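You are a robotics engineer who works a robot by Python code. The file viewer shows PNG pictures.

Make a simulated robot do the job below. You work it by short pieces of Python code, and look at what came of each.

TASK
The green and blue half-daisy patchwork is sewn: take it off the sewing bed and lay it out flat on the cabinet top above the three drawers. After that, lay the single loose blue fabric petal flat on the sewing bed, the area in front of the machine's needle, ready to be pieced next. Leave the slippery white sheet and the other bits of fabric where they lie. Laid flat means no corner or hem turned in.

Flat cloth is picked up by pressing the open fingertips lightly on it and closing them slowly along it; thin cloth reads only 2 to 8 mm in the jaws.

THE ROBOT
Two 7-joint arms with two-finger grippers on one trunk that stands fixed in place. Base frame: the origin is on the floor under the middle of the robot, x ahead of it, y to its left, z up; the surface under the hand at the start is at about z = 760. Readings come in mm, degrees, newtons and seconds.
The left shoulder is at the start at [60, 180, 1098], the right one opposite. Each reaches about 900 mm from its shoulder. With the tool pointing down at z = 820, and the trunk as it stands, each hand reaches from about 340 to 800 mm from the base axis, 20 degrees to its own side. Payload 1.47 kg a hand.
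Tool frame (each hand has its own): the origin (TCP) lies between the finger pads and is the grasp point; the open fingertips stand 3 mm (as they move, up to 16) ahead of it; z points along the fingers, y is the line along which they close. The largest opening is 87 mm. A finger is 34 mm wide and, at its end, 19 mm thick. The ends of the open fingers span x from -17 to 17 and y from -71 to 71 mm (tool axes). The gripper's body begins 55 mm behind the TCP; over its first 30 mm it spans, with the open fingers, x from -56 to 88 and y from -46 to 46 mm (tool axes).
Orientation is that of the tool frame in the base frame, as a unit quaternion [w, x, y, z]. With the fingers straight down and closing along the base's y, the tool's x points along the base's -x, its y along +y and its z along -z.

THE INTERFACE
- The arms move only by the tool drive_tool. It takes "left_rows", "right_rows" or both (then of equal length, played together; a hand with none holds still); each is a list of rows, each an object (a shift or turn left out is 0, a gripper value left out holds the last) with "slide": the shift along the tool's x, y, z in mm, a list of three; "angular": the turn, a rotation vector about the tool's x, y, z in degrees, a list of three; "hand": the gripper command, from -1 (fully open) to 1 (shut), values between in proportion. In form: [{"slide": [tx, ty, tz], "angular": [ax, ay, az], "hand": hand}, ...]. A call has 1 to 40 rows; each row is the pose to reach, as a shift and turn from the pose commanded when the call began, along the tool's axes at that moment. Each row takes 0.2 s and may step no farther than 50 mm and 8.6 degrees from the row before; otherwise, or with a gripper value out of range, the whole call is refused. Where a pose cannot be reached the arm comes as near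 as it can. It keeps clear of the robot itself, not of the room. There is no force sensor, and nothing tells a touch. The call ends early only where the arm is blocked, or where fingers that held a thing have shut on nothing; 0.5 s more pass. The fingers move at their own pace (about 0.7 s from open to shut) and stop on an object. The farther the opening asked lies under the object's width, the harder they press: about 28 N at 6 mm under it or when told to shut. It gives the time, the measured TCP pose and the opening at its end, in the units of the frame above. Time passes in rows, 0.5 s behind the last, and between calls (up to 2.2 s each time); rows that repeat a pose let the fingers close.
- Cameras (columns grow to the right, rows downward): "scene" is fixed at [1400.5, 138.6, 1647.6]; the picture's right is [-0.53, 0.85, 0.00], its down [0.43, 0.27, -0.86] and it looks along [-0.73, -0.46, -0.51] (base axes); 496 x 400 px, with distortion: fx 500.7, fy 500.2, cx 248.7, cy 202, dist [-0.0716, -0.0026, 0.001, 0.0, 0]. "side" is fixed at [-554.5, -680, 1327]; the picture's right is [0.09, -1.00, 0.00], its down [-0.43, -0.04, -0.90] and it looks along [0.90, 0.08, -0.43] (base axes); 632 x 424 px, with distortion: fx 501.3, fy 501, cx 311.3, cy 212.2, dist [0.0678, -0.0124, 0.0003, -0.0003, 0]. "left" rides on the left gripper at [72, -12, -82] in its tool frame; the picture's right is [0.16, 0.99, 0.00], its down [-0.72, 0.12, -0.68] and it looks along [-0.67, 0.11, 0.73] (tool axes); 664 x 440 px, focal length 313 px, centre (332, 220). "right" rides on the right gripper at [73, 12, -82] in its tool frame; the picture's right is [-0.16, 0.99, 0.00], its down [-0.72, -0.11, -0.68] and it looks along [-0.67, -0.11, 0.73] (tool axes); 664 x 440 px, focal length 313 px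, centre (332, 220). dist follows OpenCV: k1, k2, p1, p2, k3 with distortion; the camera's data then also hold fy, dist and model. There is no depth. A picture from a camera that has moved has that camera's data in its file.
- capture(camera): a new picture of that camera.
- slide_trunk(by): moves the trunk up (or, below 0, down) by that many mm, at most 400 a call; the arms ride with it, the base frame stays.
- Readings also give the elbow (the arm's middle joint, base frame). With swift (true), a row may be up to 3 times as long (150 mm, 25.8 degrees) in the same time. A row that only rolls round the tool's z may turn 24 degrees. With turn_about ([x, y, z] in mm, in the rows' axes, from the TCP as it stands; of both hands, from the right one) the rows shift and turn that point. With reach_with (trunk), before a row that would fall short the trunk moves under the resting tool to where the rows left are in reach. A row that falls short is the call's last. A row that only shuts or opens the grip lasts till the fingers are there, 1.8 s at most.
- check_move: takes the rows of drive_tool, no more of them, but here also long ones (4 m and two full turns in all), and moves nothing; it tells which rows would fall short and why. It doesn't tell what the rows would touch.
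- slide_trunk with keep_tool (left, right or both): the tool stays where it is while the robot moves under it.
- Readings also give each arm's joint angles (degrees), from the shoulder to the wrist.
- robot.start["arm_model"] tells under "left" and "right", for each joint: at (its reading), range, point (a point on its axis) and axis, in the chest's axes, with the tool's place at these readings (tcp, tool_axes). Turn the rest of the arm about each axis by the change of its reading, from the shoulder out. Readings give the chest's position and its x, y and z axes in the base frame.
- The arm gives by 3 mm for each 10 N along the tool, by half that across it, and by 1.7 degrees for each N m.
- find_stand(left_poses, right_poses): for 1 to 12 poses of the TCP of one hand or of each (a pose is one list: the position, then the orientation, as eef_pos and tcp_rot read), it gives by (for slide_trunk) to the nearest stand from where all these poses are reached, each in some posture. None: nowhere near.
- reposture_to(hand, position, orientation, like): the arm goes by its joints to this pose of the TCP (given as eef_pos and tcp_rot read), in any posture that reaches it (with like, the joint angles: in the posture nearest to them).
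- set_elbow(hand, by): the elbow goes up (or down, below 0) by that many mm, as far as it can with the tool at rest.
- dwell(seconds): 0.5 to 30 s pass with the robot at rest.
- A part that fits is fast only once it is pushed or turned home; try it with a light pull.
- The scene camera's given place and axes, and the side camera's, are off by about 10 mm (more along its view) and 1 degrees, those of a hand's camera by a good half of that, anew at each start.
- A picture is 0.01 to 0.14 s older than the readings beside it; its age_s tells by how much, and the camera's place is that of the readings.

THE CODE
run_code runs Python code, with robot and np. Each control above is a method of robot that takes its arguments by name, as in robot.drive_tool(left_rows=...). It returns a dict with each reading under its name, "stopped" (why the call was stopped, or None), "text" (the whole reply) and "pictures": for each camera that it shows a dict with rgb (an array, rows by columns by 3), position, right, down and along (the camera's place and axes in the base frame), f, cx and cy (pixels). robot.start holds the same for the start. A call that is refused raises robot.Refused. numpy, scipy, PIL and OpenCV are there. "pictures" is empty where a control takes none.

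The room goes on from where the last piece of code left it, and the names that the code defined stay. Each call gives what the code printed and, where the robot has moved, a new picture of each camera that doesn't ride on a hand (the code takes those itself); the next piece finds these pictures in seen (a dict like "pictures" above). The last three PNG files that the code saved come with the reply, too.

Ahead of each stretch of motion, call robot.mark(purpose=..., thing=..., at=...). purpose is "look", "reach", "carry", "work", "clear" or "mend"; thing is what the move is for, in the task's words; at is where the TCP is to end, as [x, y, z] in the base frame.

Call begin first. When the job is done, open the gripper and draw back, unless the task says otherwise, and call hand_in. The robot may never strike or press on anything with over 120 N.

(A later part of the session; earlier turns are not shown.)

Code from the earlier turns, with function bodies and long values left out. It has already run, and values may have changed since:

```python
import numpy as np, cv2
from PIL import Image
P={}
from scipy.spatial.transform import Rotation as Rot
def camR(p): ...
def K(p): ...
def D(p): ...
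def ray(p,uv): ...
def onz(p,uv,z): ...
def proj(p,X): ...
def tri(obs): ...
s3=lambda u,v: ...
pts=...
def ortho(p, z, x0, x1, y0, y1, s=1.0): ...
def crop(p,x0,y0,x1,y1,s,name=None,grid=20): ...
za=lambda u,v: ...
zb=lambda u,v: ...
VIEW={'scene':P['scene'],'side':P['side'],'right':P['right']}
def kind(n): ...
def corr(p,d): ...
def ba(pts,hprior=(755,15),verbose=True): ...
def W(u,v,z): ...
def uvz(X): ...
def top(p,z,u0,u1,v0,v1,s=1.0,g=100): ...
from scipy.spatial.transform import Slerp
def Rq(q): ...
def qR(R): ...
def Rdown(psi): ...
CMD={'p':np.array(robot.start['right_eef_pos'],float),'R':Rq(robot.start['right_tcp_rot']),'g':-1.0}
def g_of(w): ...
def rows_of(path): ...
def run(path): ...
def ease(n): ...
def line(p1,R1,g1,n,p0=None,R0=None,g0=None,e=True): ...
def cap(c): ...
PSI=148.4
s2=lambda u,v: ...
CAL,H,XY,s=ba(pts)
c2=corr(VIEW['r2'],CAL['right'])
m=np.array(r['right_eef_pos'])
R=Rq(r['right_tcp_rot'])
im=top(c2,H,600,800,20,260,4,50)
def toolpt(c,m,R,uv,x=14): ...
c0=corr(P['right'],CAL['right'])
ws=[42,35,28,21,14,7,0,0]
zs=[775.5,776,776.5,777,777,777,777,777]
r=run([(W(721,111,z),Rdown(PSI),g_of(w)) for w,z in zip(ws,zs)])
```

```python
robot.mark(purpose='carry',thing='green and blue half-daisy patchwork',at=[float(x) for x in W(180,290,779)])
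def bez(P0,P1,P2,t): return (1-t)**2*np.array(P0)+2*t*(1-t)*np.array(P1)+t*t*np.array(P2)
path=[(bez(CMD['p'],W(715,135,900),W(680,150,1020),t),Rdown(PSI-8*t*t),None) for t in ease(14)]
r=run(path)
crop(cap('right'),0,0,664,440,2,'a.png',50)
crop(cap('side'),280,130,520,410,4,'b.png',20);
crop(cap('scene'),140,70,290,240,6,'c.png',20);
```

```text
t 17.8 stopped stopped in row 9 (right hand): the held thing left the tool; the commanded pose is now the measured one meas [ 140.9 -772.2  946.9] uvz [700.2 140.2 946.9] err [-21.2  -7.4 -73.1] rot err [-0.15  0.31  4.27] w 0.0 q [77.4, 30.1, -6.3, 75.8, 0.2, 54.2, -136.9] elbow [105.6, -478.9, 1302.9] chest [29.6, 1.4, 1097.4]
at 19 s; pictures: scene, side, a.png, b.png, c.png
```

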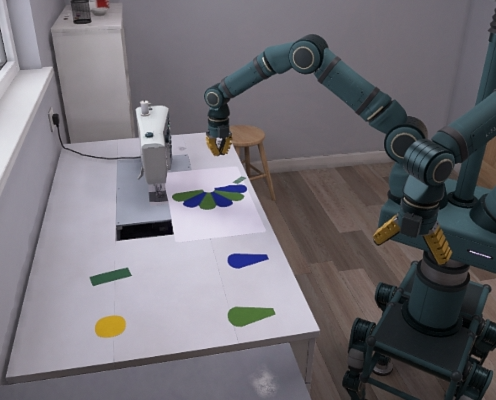

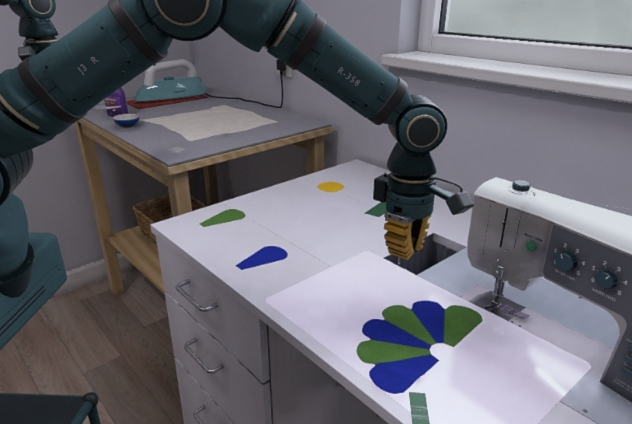

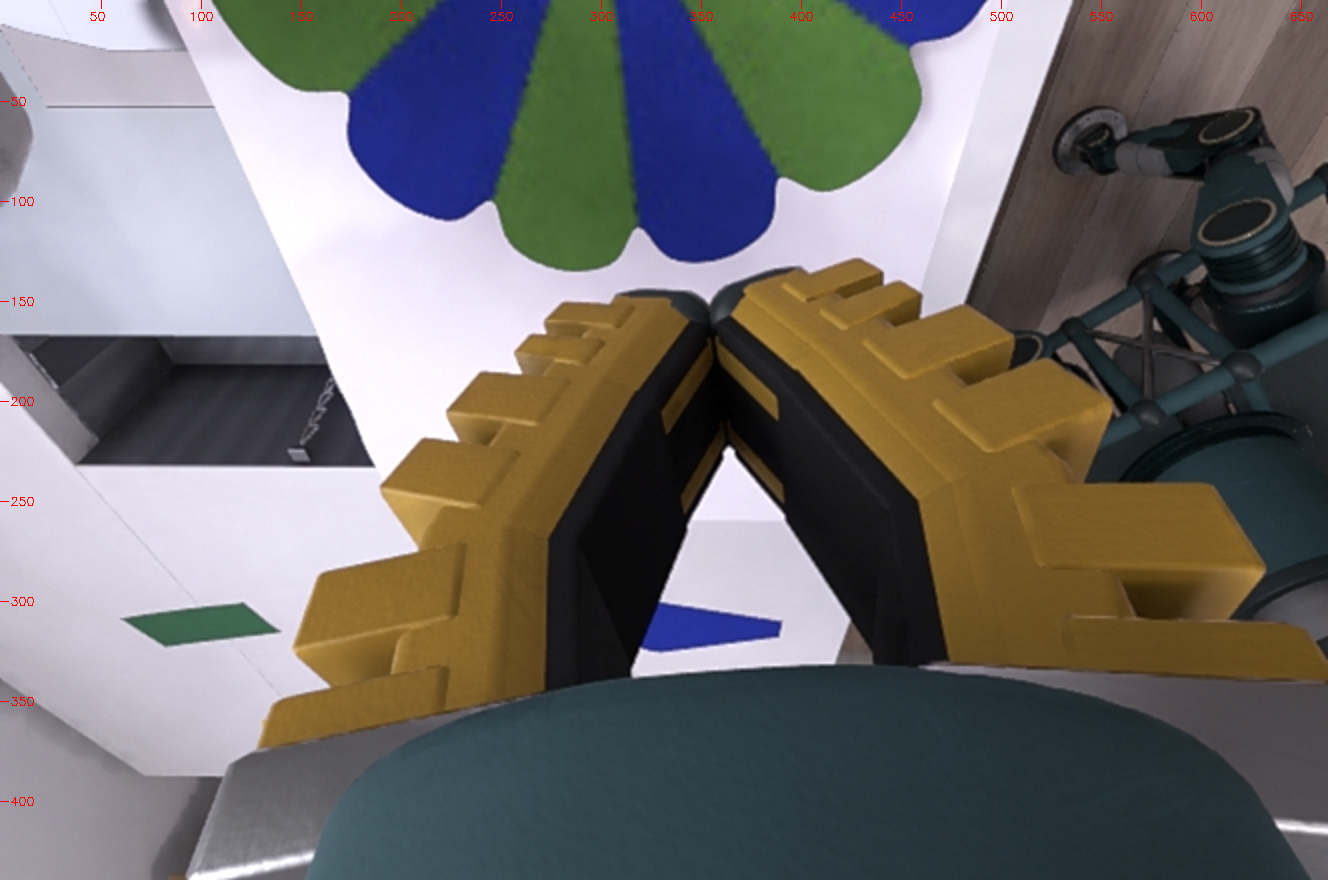

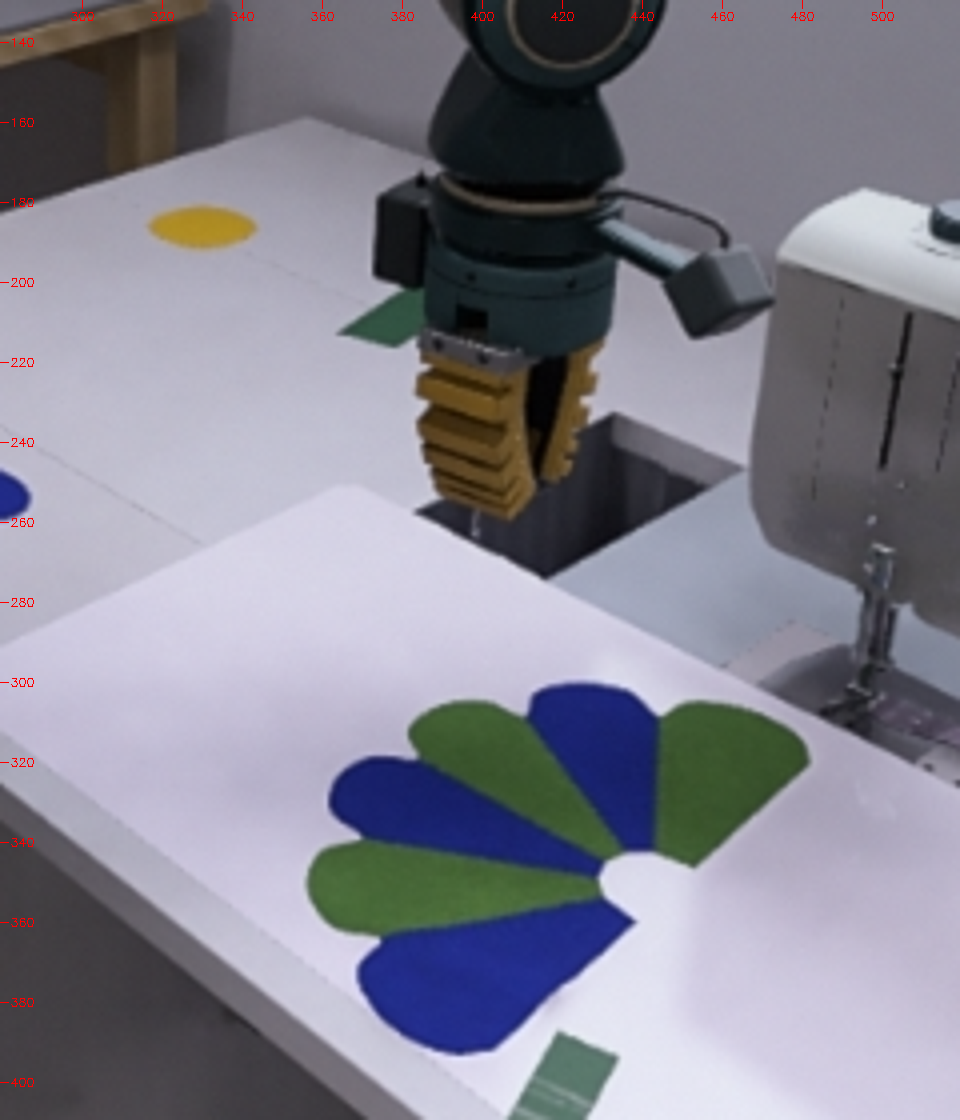

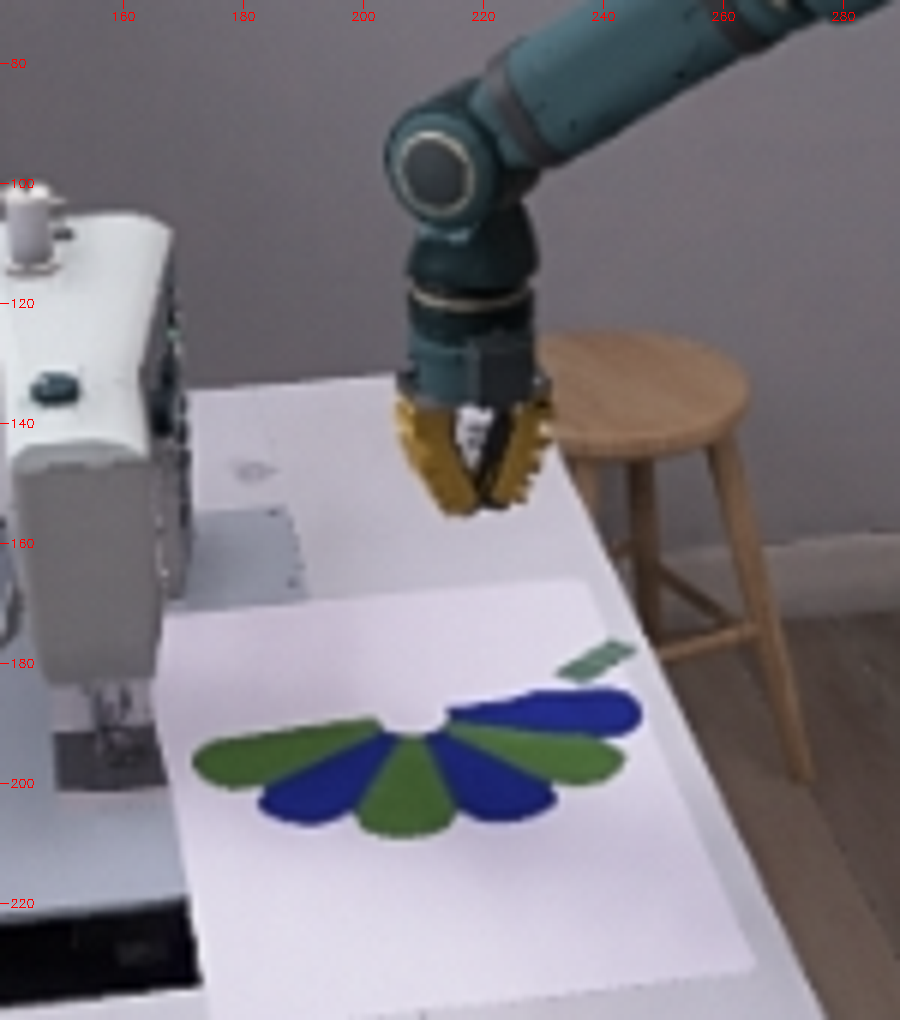

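```python
CMD['p']=np.array(r['right_eef_pos'],float); CMD['R']=Rq(r['right_tcp_rot'])
print(r['text'])
cs0=corr(P['scene'],CAL['scene']); cd0=corr(P['side'],CAL['side'])
def avg(c,n=6):
    ps=[cap(c) for _ in range(n)]; p=dict(ps[-1]); p['rgb']=np.mean([q['rgb'] for q in ps],0).round().astype(np.uint8); return corr(p,CAL[c])
cs=avg('scene'); cd=avg('side')
a=np.hstack([top(cd0,H,600,900,-20,360,2.2,50),top(cd,H,600,900,-20,360,2.2,50)])
b=np.hstack([top(cs0,H,600,900,-20,360,2.2,50),top(cs,H,600,900,-20,360,2.2,50)])
Image.fromarray(a).save('a.png');Image.fromarray(b).save('b.png')
crop(cd,350,340,460,424,10,'c.png',10);
```

```text
clock: 17.8
left_eef_pos: [550.6, -14.7, 1076.3]
left_tcp_rot: [0.0, 0.0, 1.0, 0.001]
left_grip_width: 86.8
left_joint angles: [-30.9, 38.4, -7.0, 88.3, -15.5, 63.1, 33.3]
left_elbow: [280.2, 150.7, 1388.6]
right_eef_pos: [140.9, -772.2, 946.9]
right_tcp_rot: [-0.003, -0.459, 0.888, 0.0]
right_grip_width: 0.0
right_joint angles: [77.4, 30.1, -6.3, 75.8, 0.2, 54.2, -136.9]
right_elbow: [105.6, -478.9, 1302.9]
right joints allow a turn about the tool's z of: [340.0, -40.0]
trunk travel left (down, up): [-97.0, 133.0]
chest position: [29.6, 1.4, 1097.4]
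chest axes: [[1.0, 0.0, 0.0], [0.0, 1.0, -0.0004], [0.0, 0.0004, 1.0]]
stopped in row 9 (right hand): the held thing left the tool; the commanded pose is now the measured one
at 20 s; pictures: a.png, b.png, c.png
```

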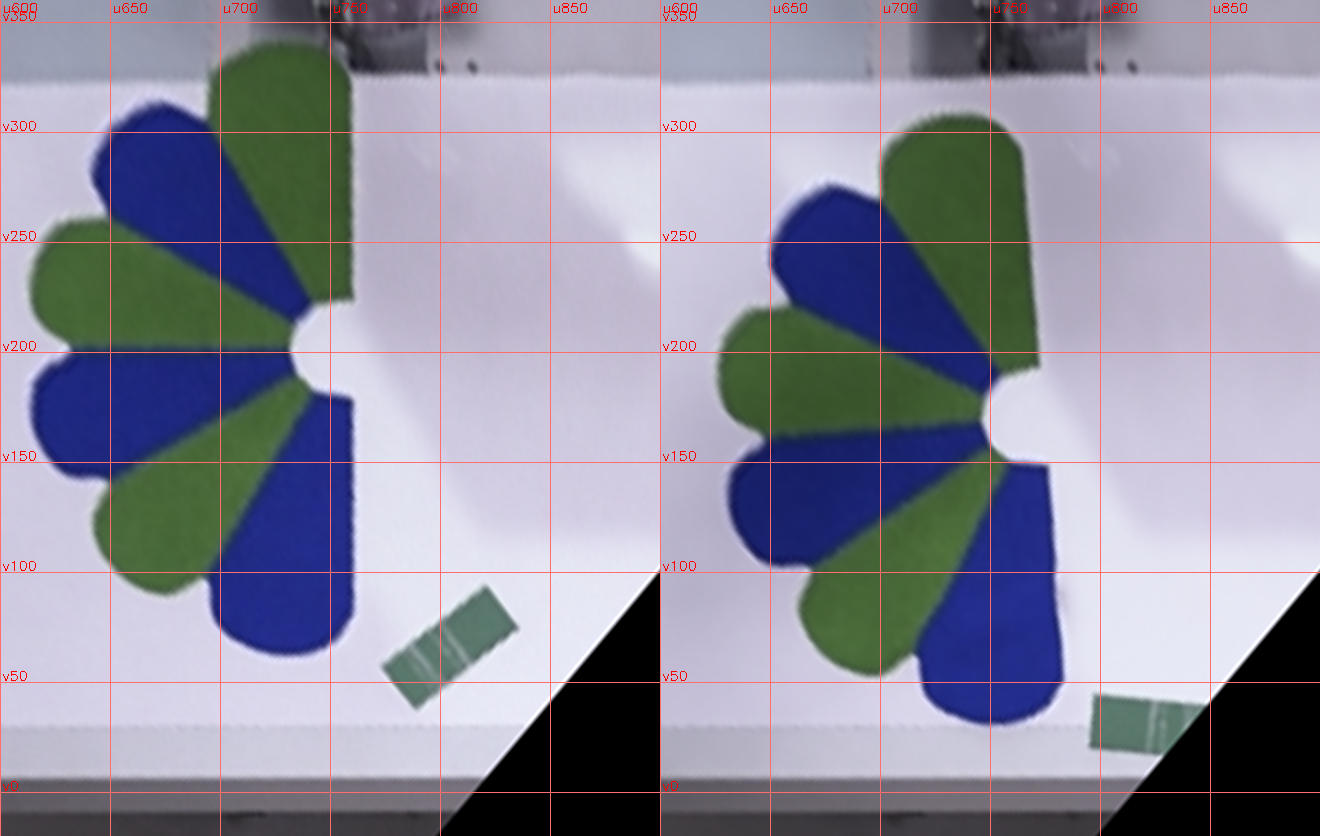

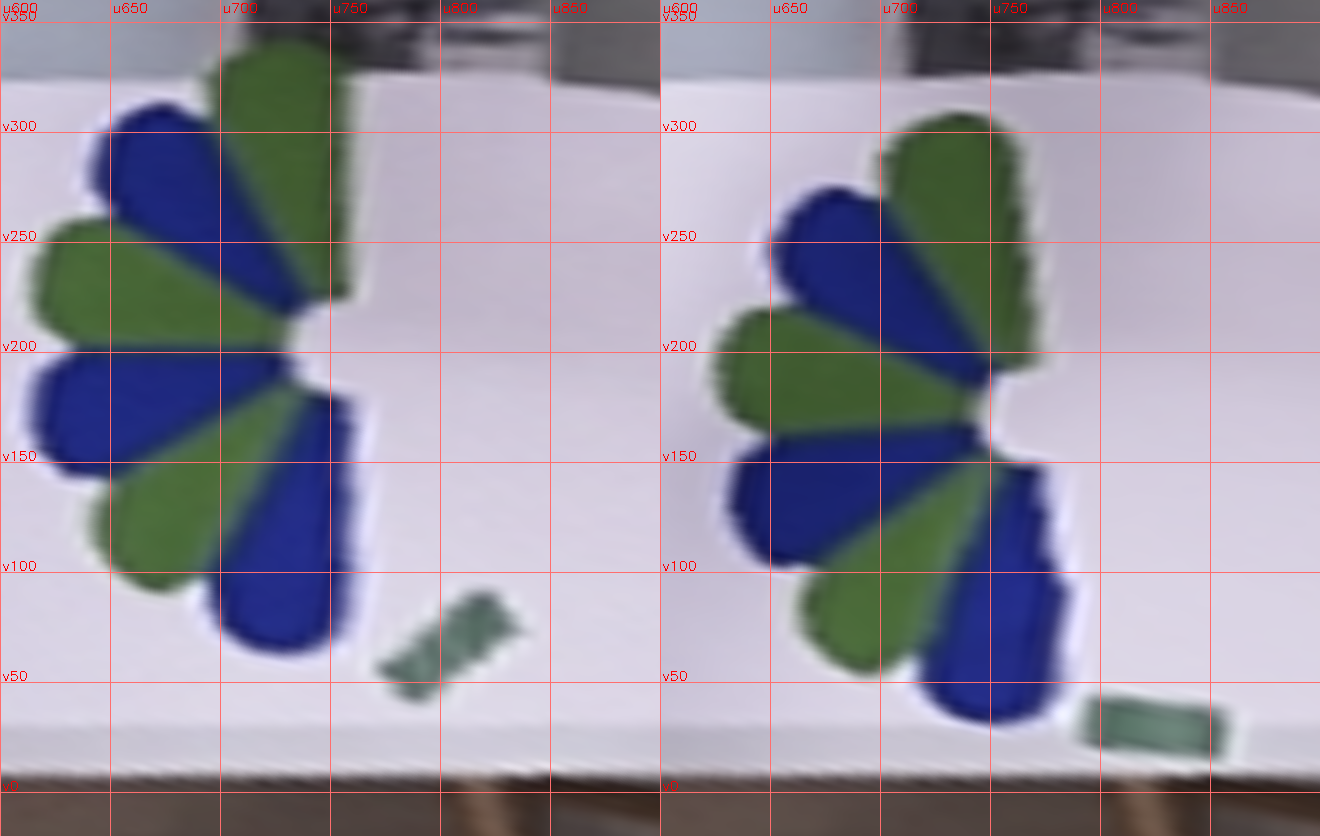

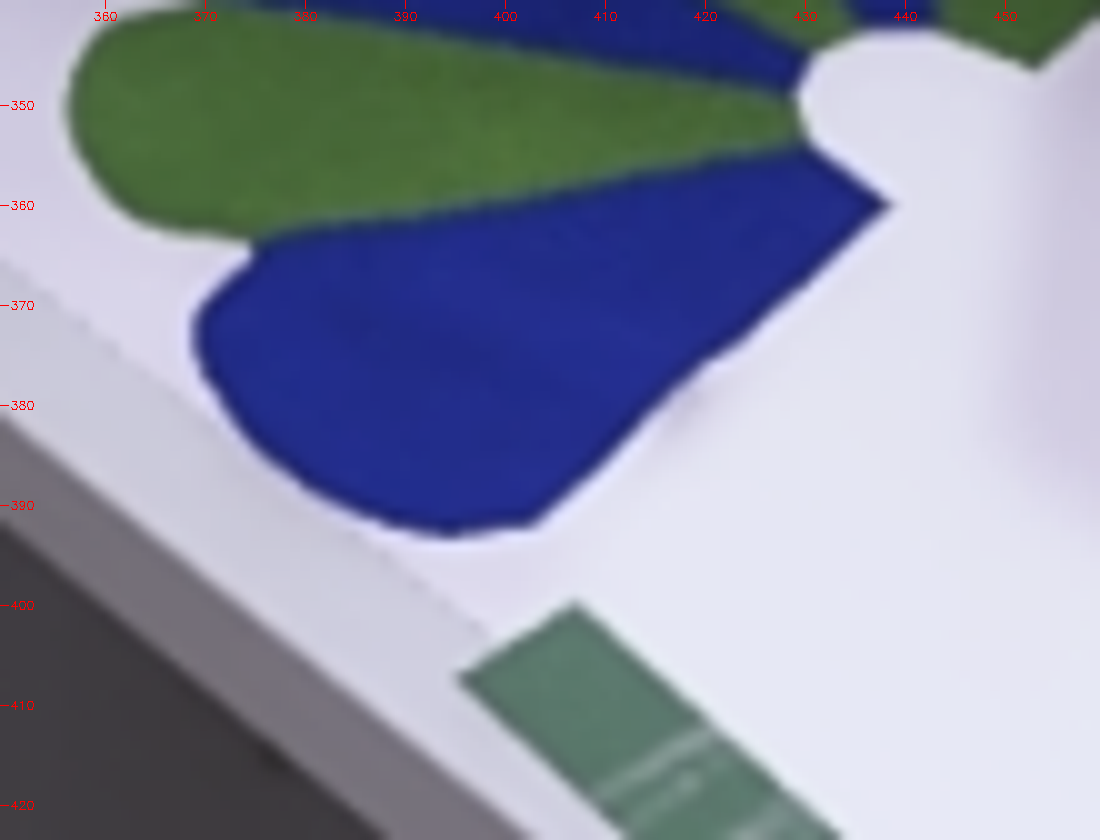

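```python
PSI=152.0
robot.mark(purpose='mend',thing='green and blue half-daisy patchwork',at=[float(x) for x in W(727,99,771)])
p0=CMD['p'].copy(); sl=Slerp([0,1],Rot.concatenate([CMD['R'],Rdown(PSI)]))
r=run([(bez(p0,W(727,99,880),W(727,99,790),t),sl(min(t,1)),g_of(75)) for t in ease(8)])
VIEW['r4']=cap('right'); c2=corr(VIEW['r4'],CAL['right']); crop(c2,0,0,664,440,2,'a.png',50)
m=np.array(r['right_eef_pos']); R=Rq(r['right_tcp_rot'])
im=top(c2,H,600,820,0,260,4,50)
for sgn in(1,-1):
    T=uvz([m+R.apply([x,sgn*y,12]) for x,y in((-15,48),(15,48),(15,56),(-15,56))])
    cv2.polylines(im,[np.int32(np.c_[(T[:,0]-600)*4,(260-T[:,1])*4])],True,(255,255,0),1)
Image.fromarray(im).save('b.png')
```

```text
t 21.6 stopped None meas [  94.5 -761.9  789.4] uvz [725.8 100.2 789.4] err [ 1.7  0.  -0.6] rot err [ 0.06 -0.1  -0.15] w 75.2 q [85.2, 44.4, -2.4, 77.0, 0.9, 38.6, -149.1] elbow [80.8, -523.8, 1220.0] chest [29.6, 1.0, 1097.4]
at 22 s; pictures: scene, side, a.png, b.png
```

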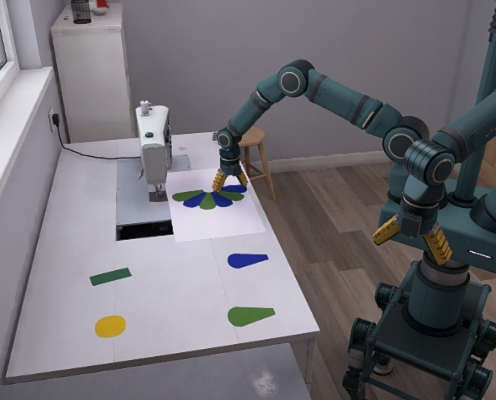

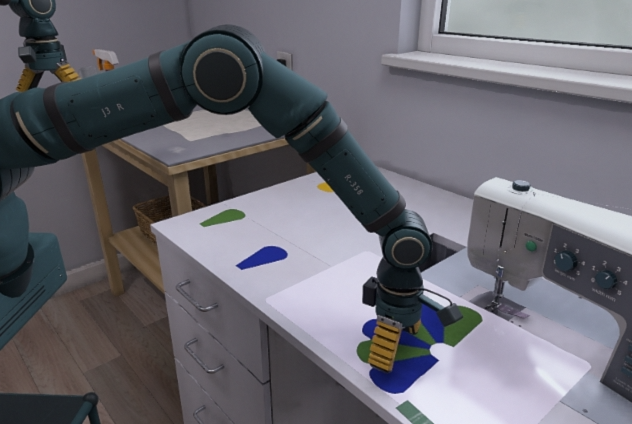

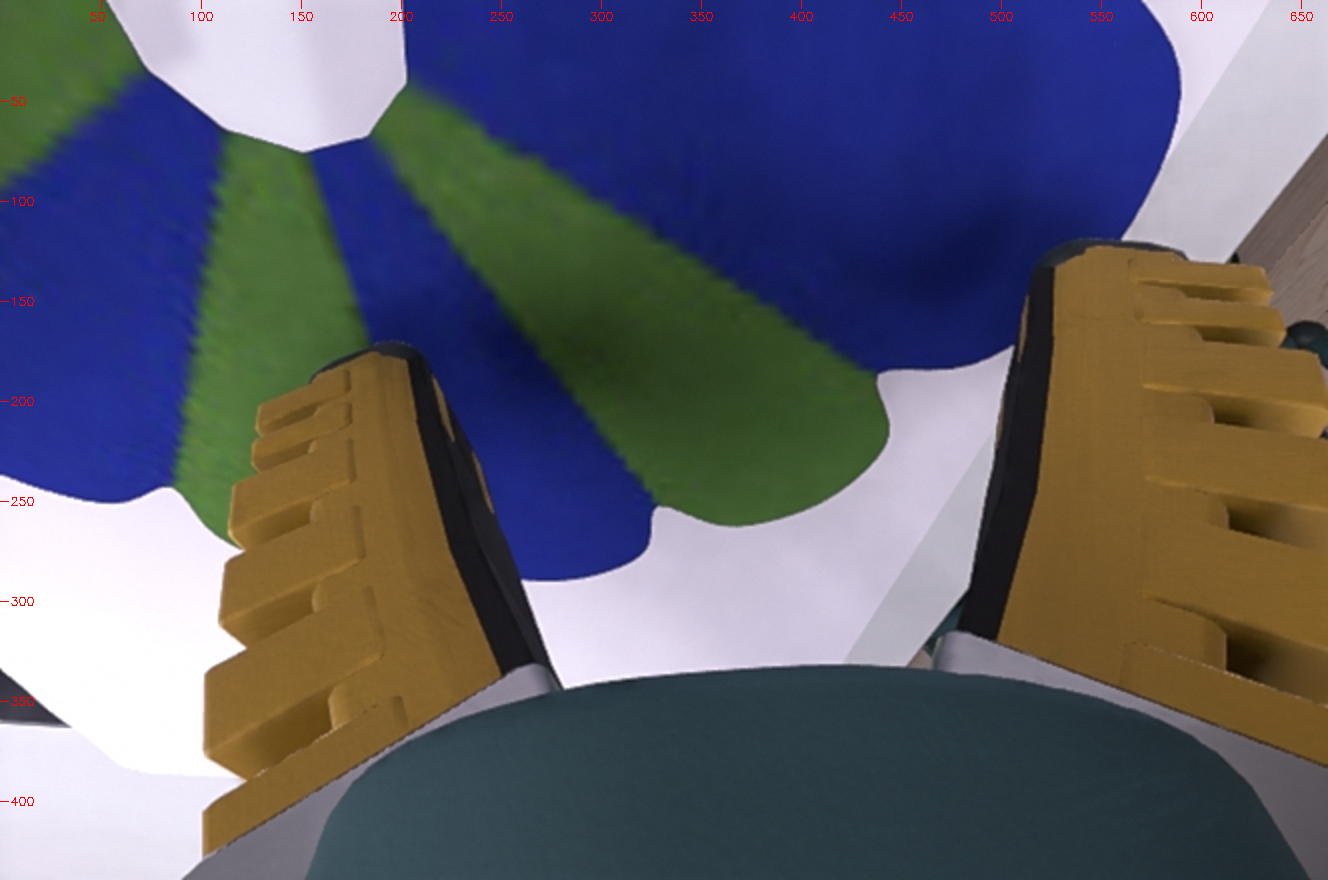

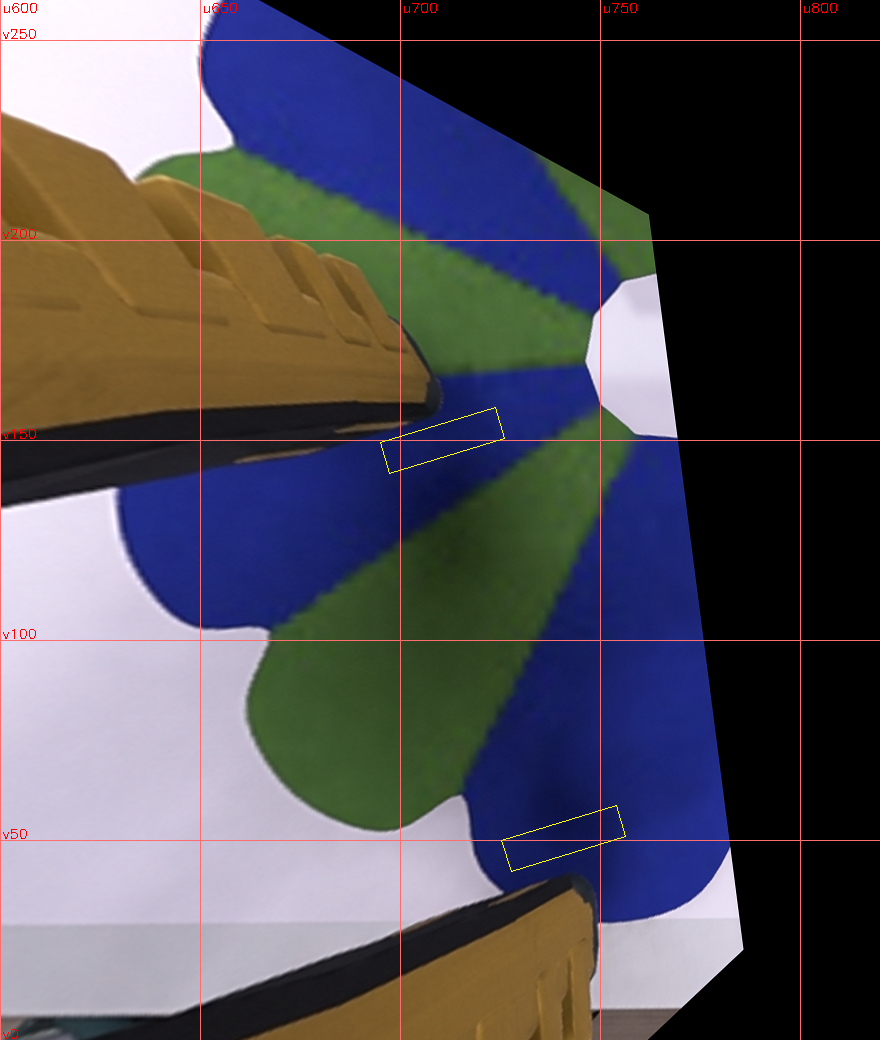

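```python
robot.mark(purpose='mend',thing='green and blue half-daisy patchwork',at=[float(x) for x in W(726,105,775)])
path=line(W(726,105,769),Rdown(PSI),None,5)
path+=[(W(726,105,z),Rdown(PSI),g_of(w)) for w,z in zip([66,56,46,36,25,14,0],[769.5,771.5,773.5,775,775.5,775.5,775.5])]
r=run(path)
crop(cap('right'),0,0,664,440,2,'a.png',50)
crop(cap('side'),340,274,500,424,6,'b.png',10);
```

```text
t 30.1 stopped None meas [  97.3 -764.8  775.8] uvz [725.9 104.2 775.8] err [-0.5  0.6  0.3] rot err [-0.04 -0.16 -0.15] w 5.8 q [85.2, 46.6, -2.1, 75.1, 0.8, 38.3, -149.0] elbow [81.5, -525.9, 1210.0] chest [29.6, 1.3, 1097.4]
at 30 s; pictures: scene, side, a.png, b.png
```

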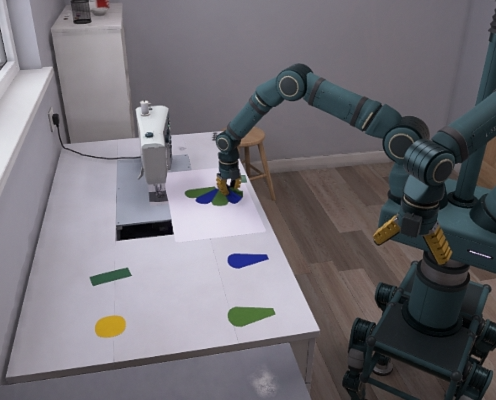

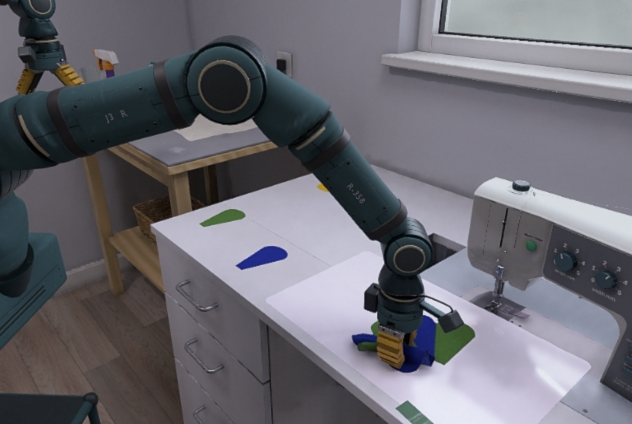

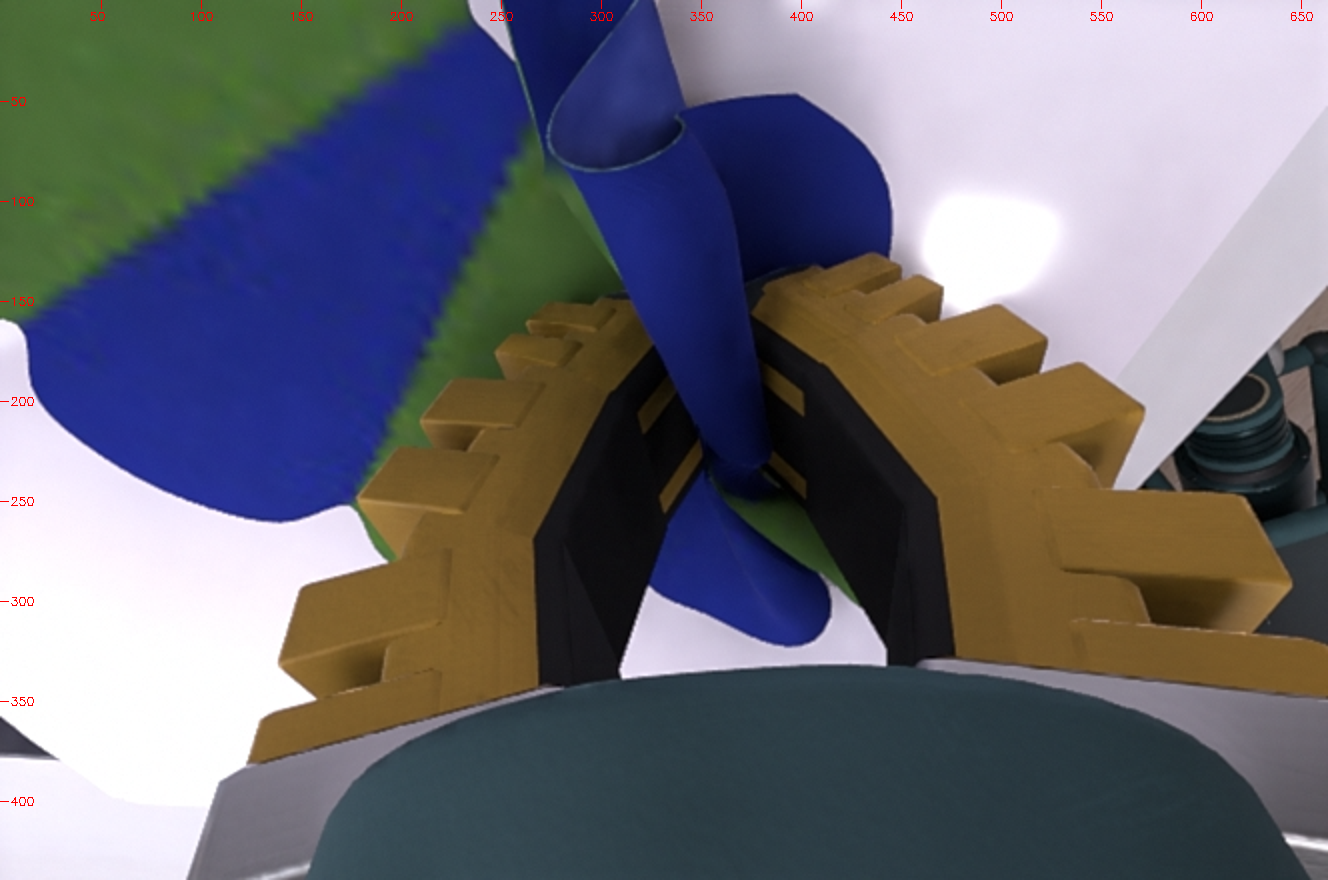

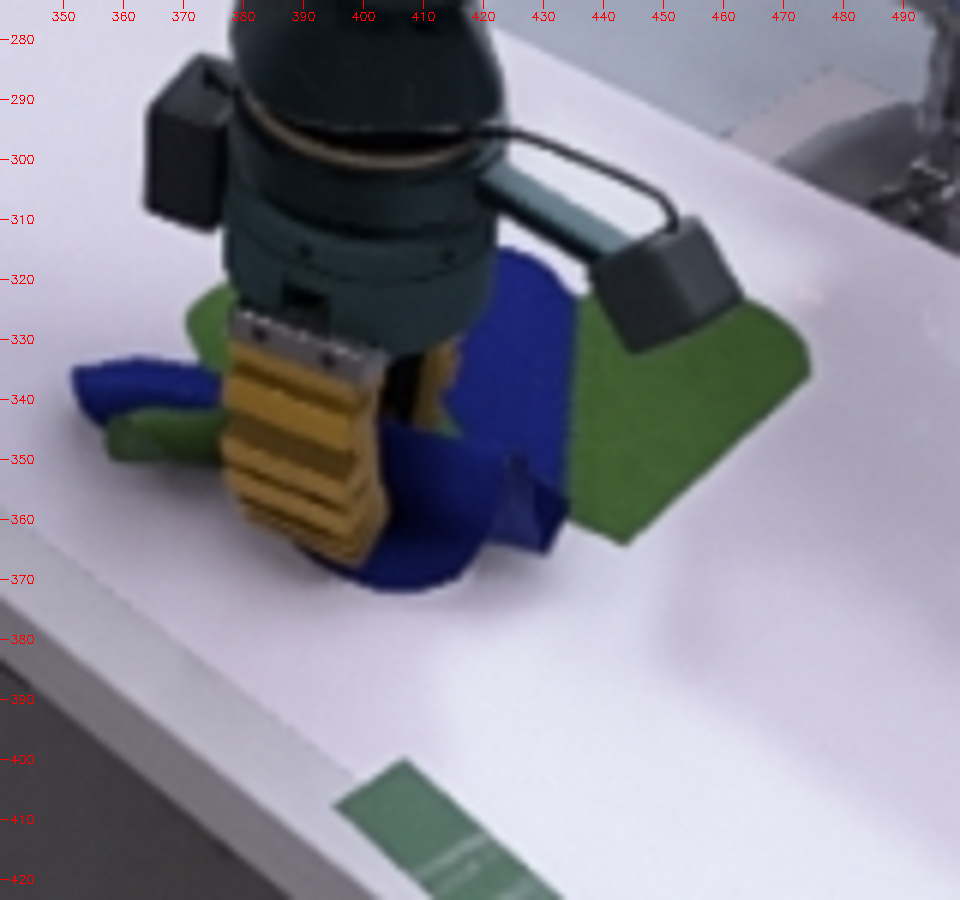

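```python
robot.mark(purpose='carry',thing='green and blue half-daisy patchwork',at=[float(x) for x in W(190,295,779)])
p0=CMD['p'].copy()
path=[(bez(p0,W(715,108,805),W(630,160,812),t),Rdown(PSI-40*t*t),1.0) for t in ease(14)]
r=run(path)
crop(cap('right'),0,0,664,440,2,'a.png',50)
crop(cap('side'),300,220,500,424,5,'b.png',20);
crop(cap('scene'),150,130,290,260,7,'c.png',20);
```

```text
t 33.4 stopped None meas [ 206.5 -734.2  809.7] uvz [626.9 159.6 809.7] err [ 1.9  2.4 -2.3] rot err [-0.23 -0.04  0.15] w 5.8 q [66.2, 42.1, -14.5, 80.7, 7.7, 38.7, -102.8] elbow [159.9, -503.4, 1242.9] chest [29.6, 1.0, 1097.4]
at 34 s; pictures: scene, side, a.png, b.png, c.png
```

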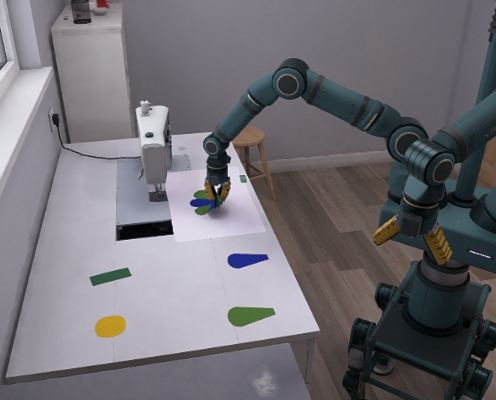

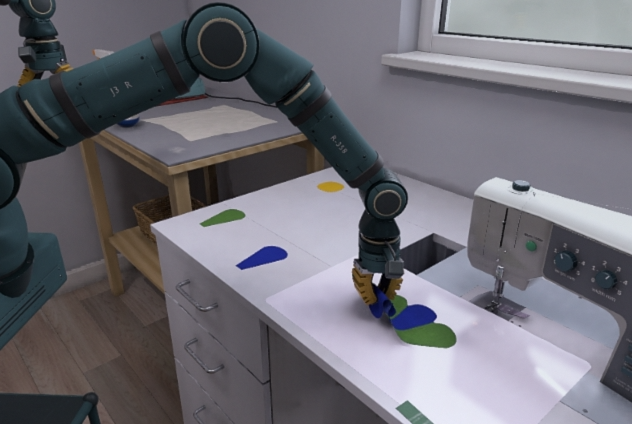

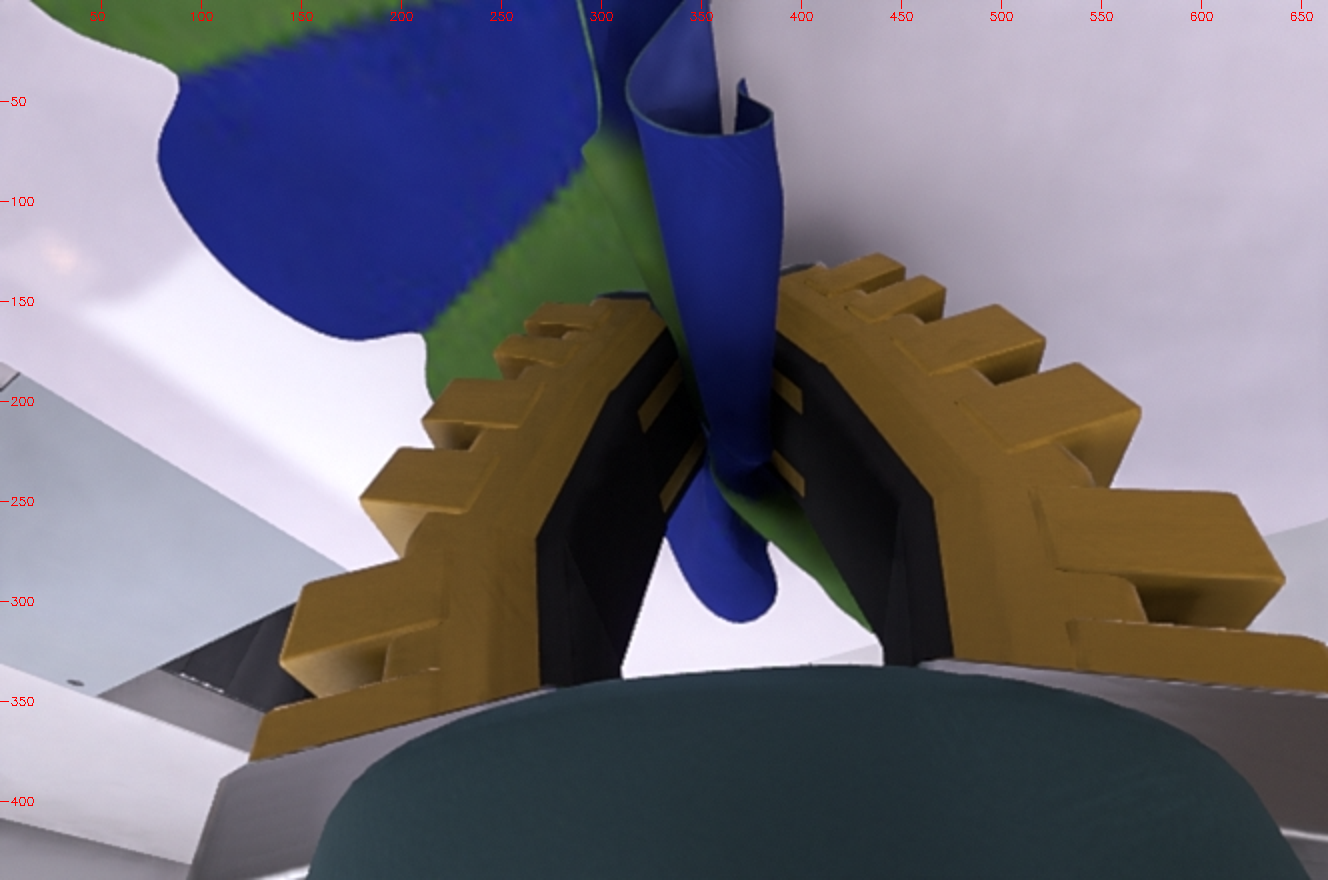

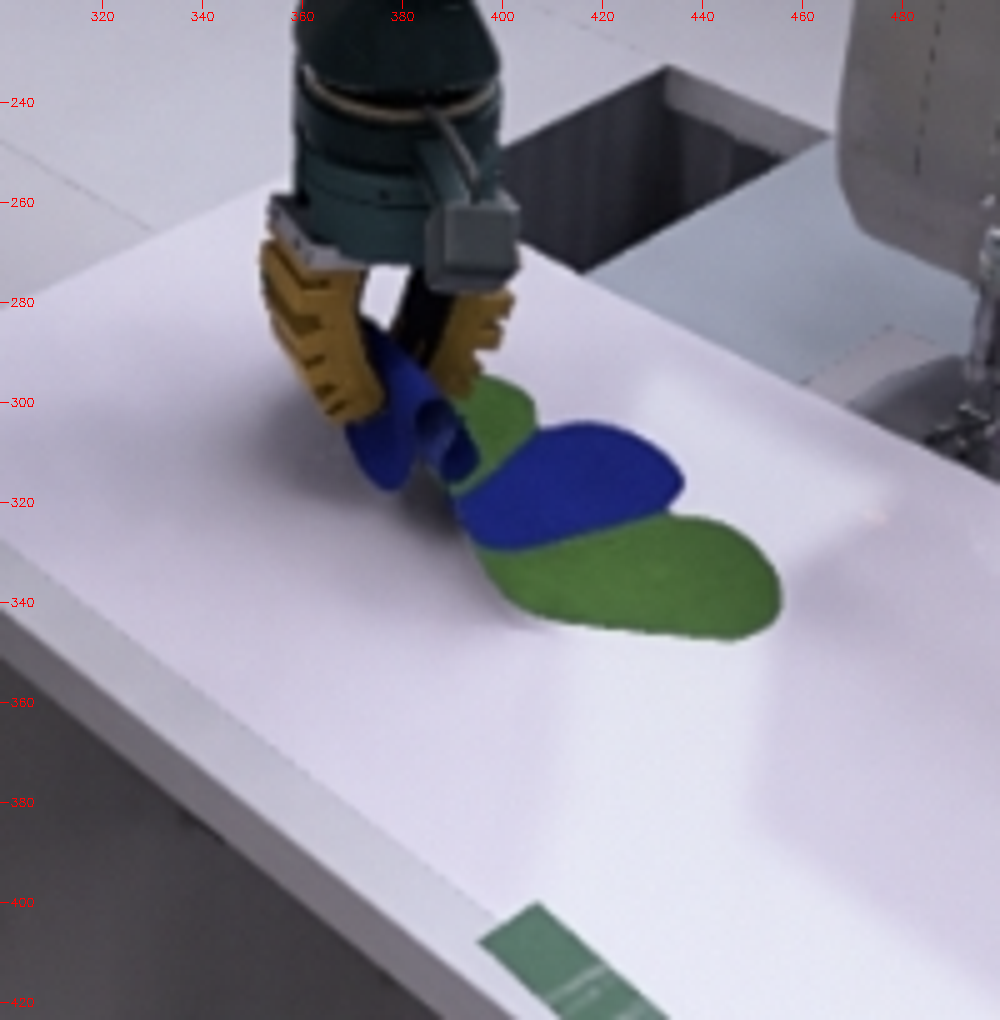

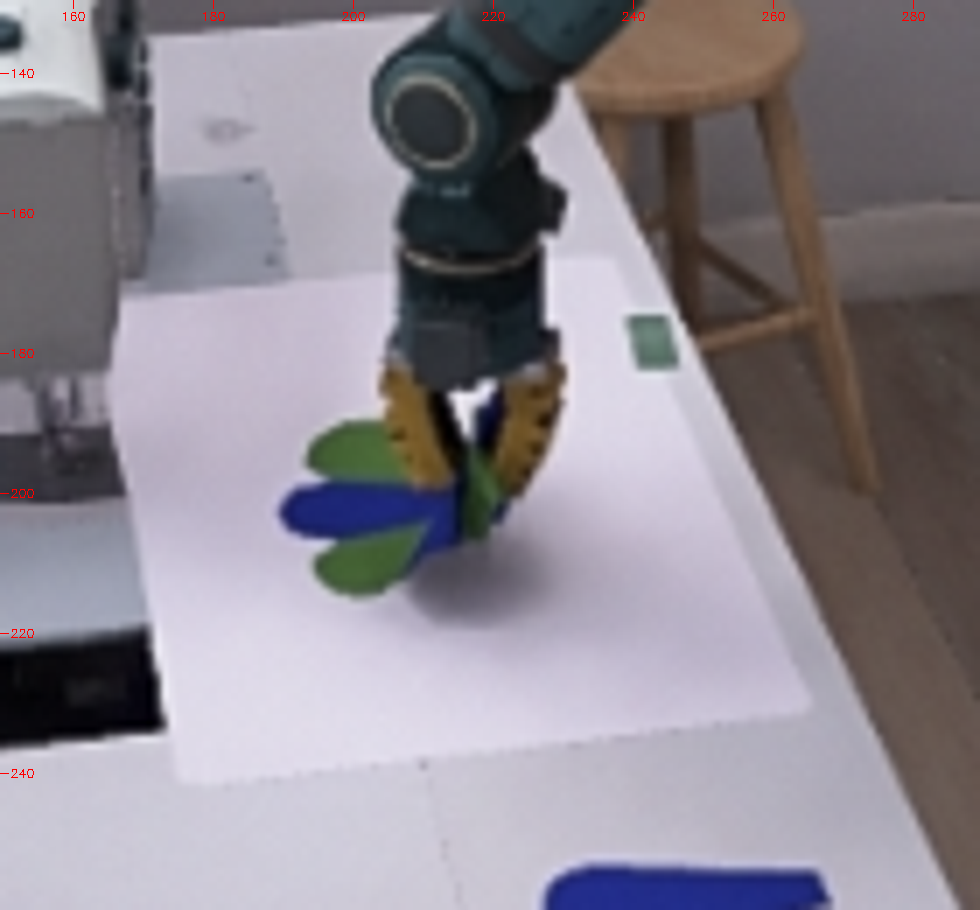

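```python
PL=58.0
robot.mark(purpose='carry',thing='green and blue half-daisy patchwork',at=[float(x) for x in W(235,326,779)])
def bez3(a,b,c,d,t): return (1-t)**3*np.array(a)+3*t*(1-t)**2*np.array(b)+3*t*t*(1-t)*np.array(c)+t**3*np.array(d)
p0=CMD['p'].copy()
def yaw(t):
    s=min(t/0.55,1); s=1-(1-s)**1.5; return 112+(PL-112)*s
path=[(bez3(p0,W(490,190,830),W(440,325,830),W(222,323,808),t),Rdown(yaw(t)),1.0) for t in ease(28)]
print(robot.check_move(right_rows=rows_of(path+[(W(235,326,777),Rdown(PL),None),(W(180,314,772),Rdown(PL),None),(W(180,314,830),Rdown(PL),None)]))['text'])
r=run(path)
crop(cap('right'),0,0,664,440,2,'a.png',50)
crop(cap('side'),220,130,420,290,5,'b.png',20);
crop(cap('scene'),90,220,290,360,6,'c.png',20);
```

```text
every row is in reach
t 39.5 stopped None meas [ 610.7 -564.9  808. ] uvz [221.1 325.1 808. ] err [ 2.1 -0.9  0. ] rot err [0.17 0.19 0.06] w 5.8 q [24.5, 69.3, -33.6, 42.5, 17.0, 60.6, -9.3] elbow [369.8, -367.3, 1134.0] chest [29.7, 1.0, 1097.5]
at 40 s; pictures: scene, side, a.png, b.png, c.png
```

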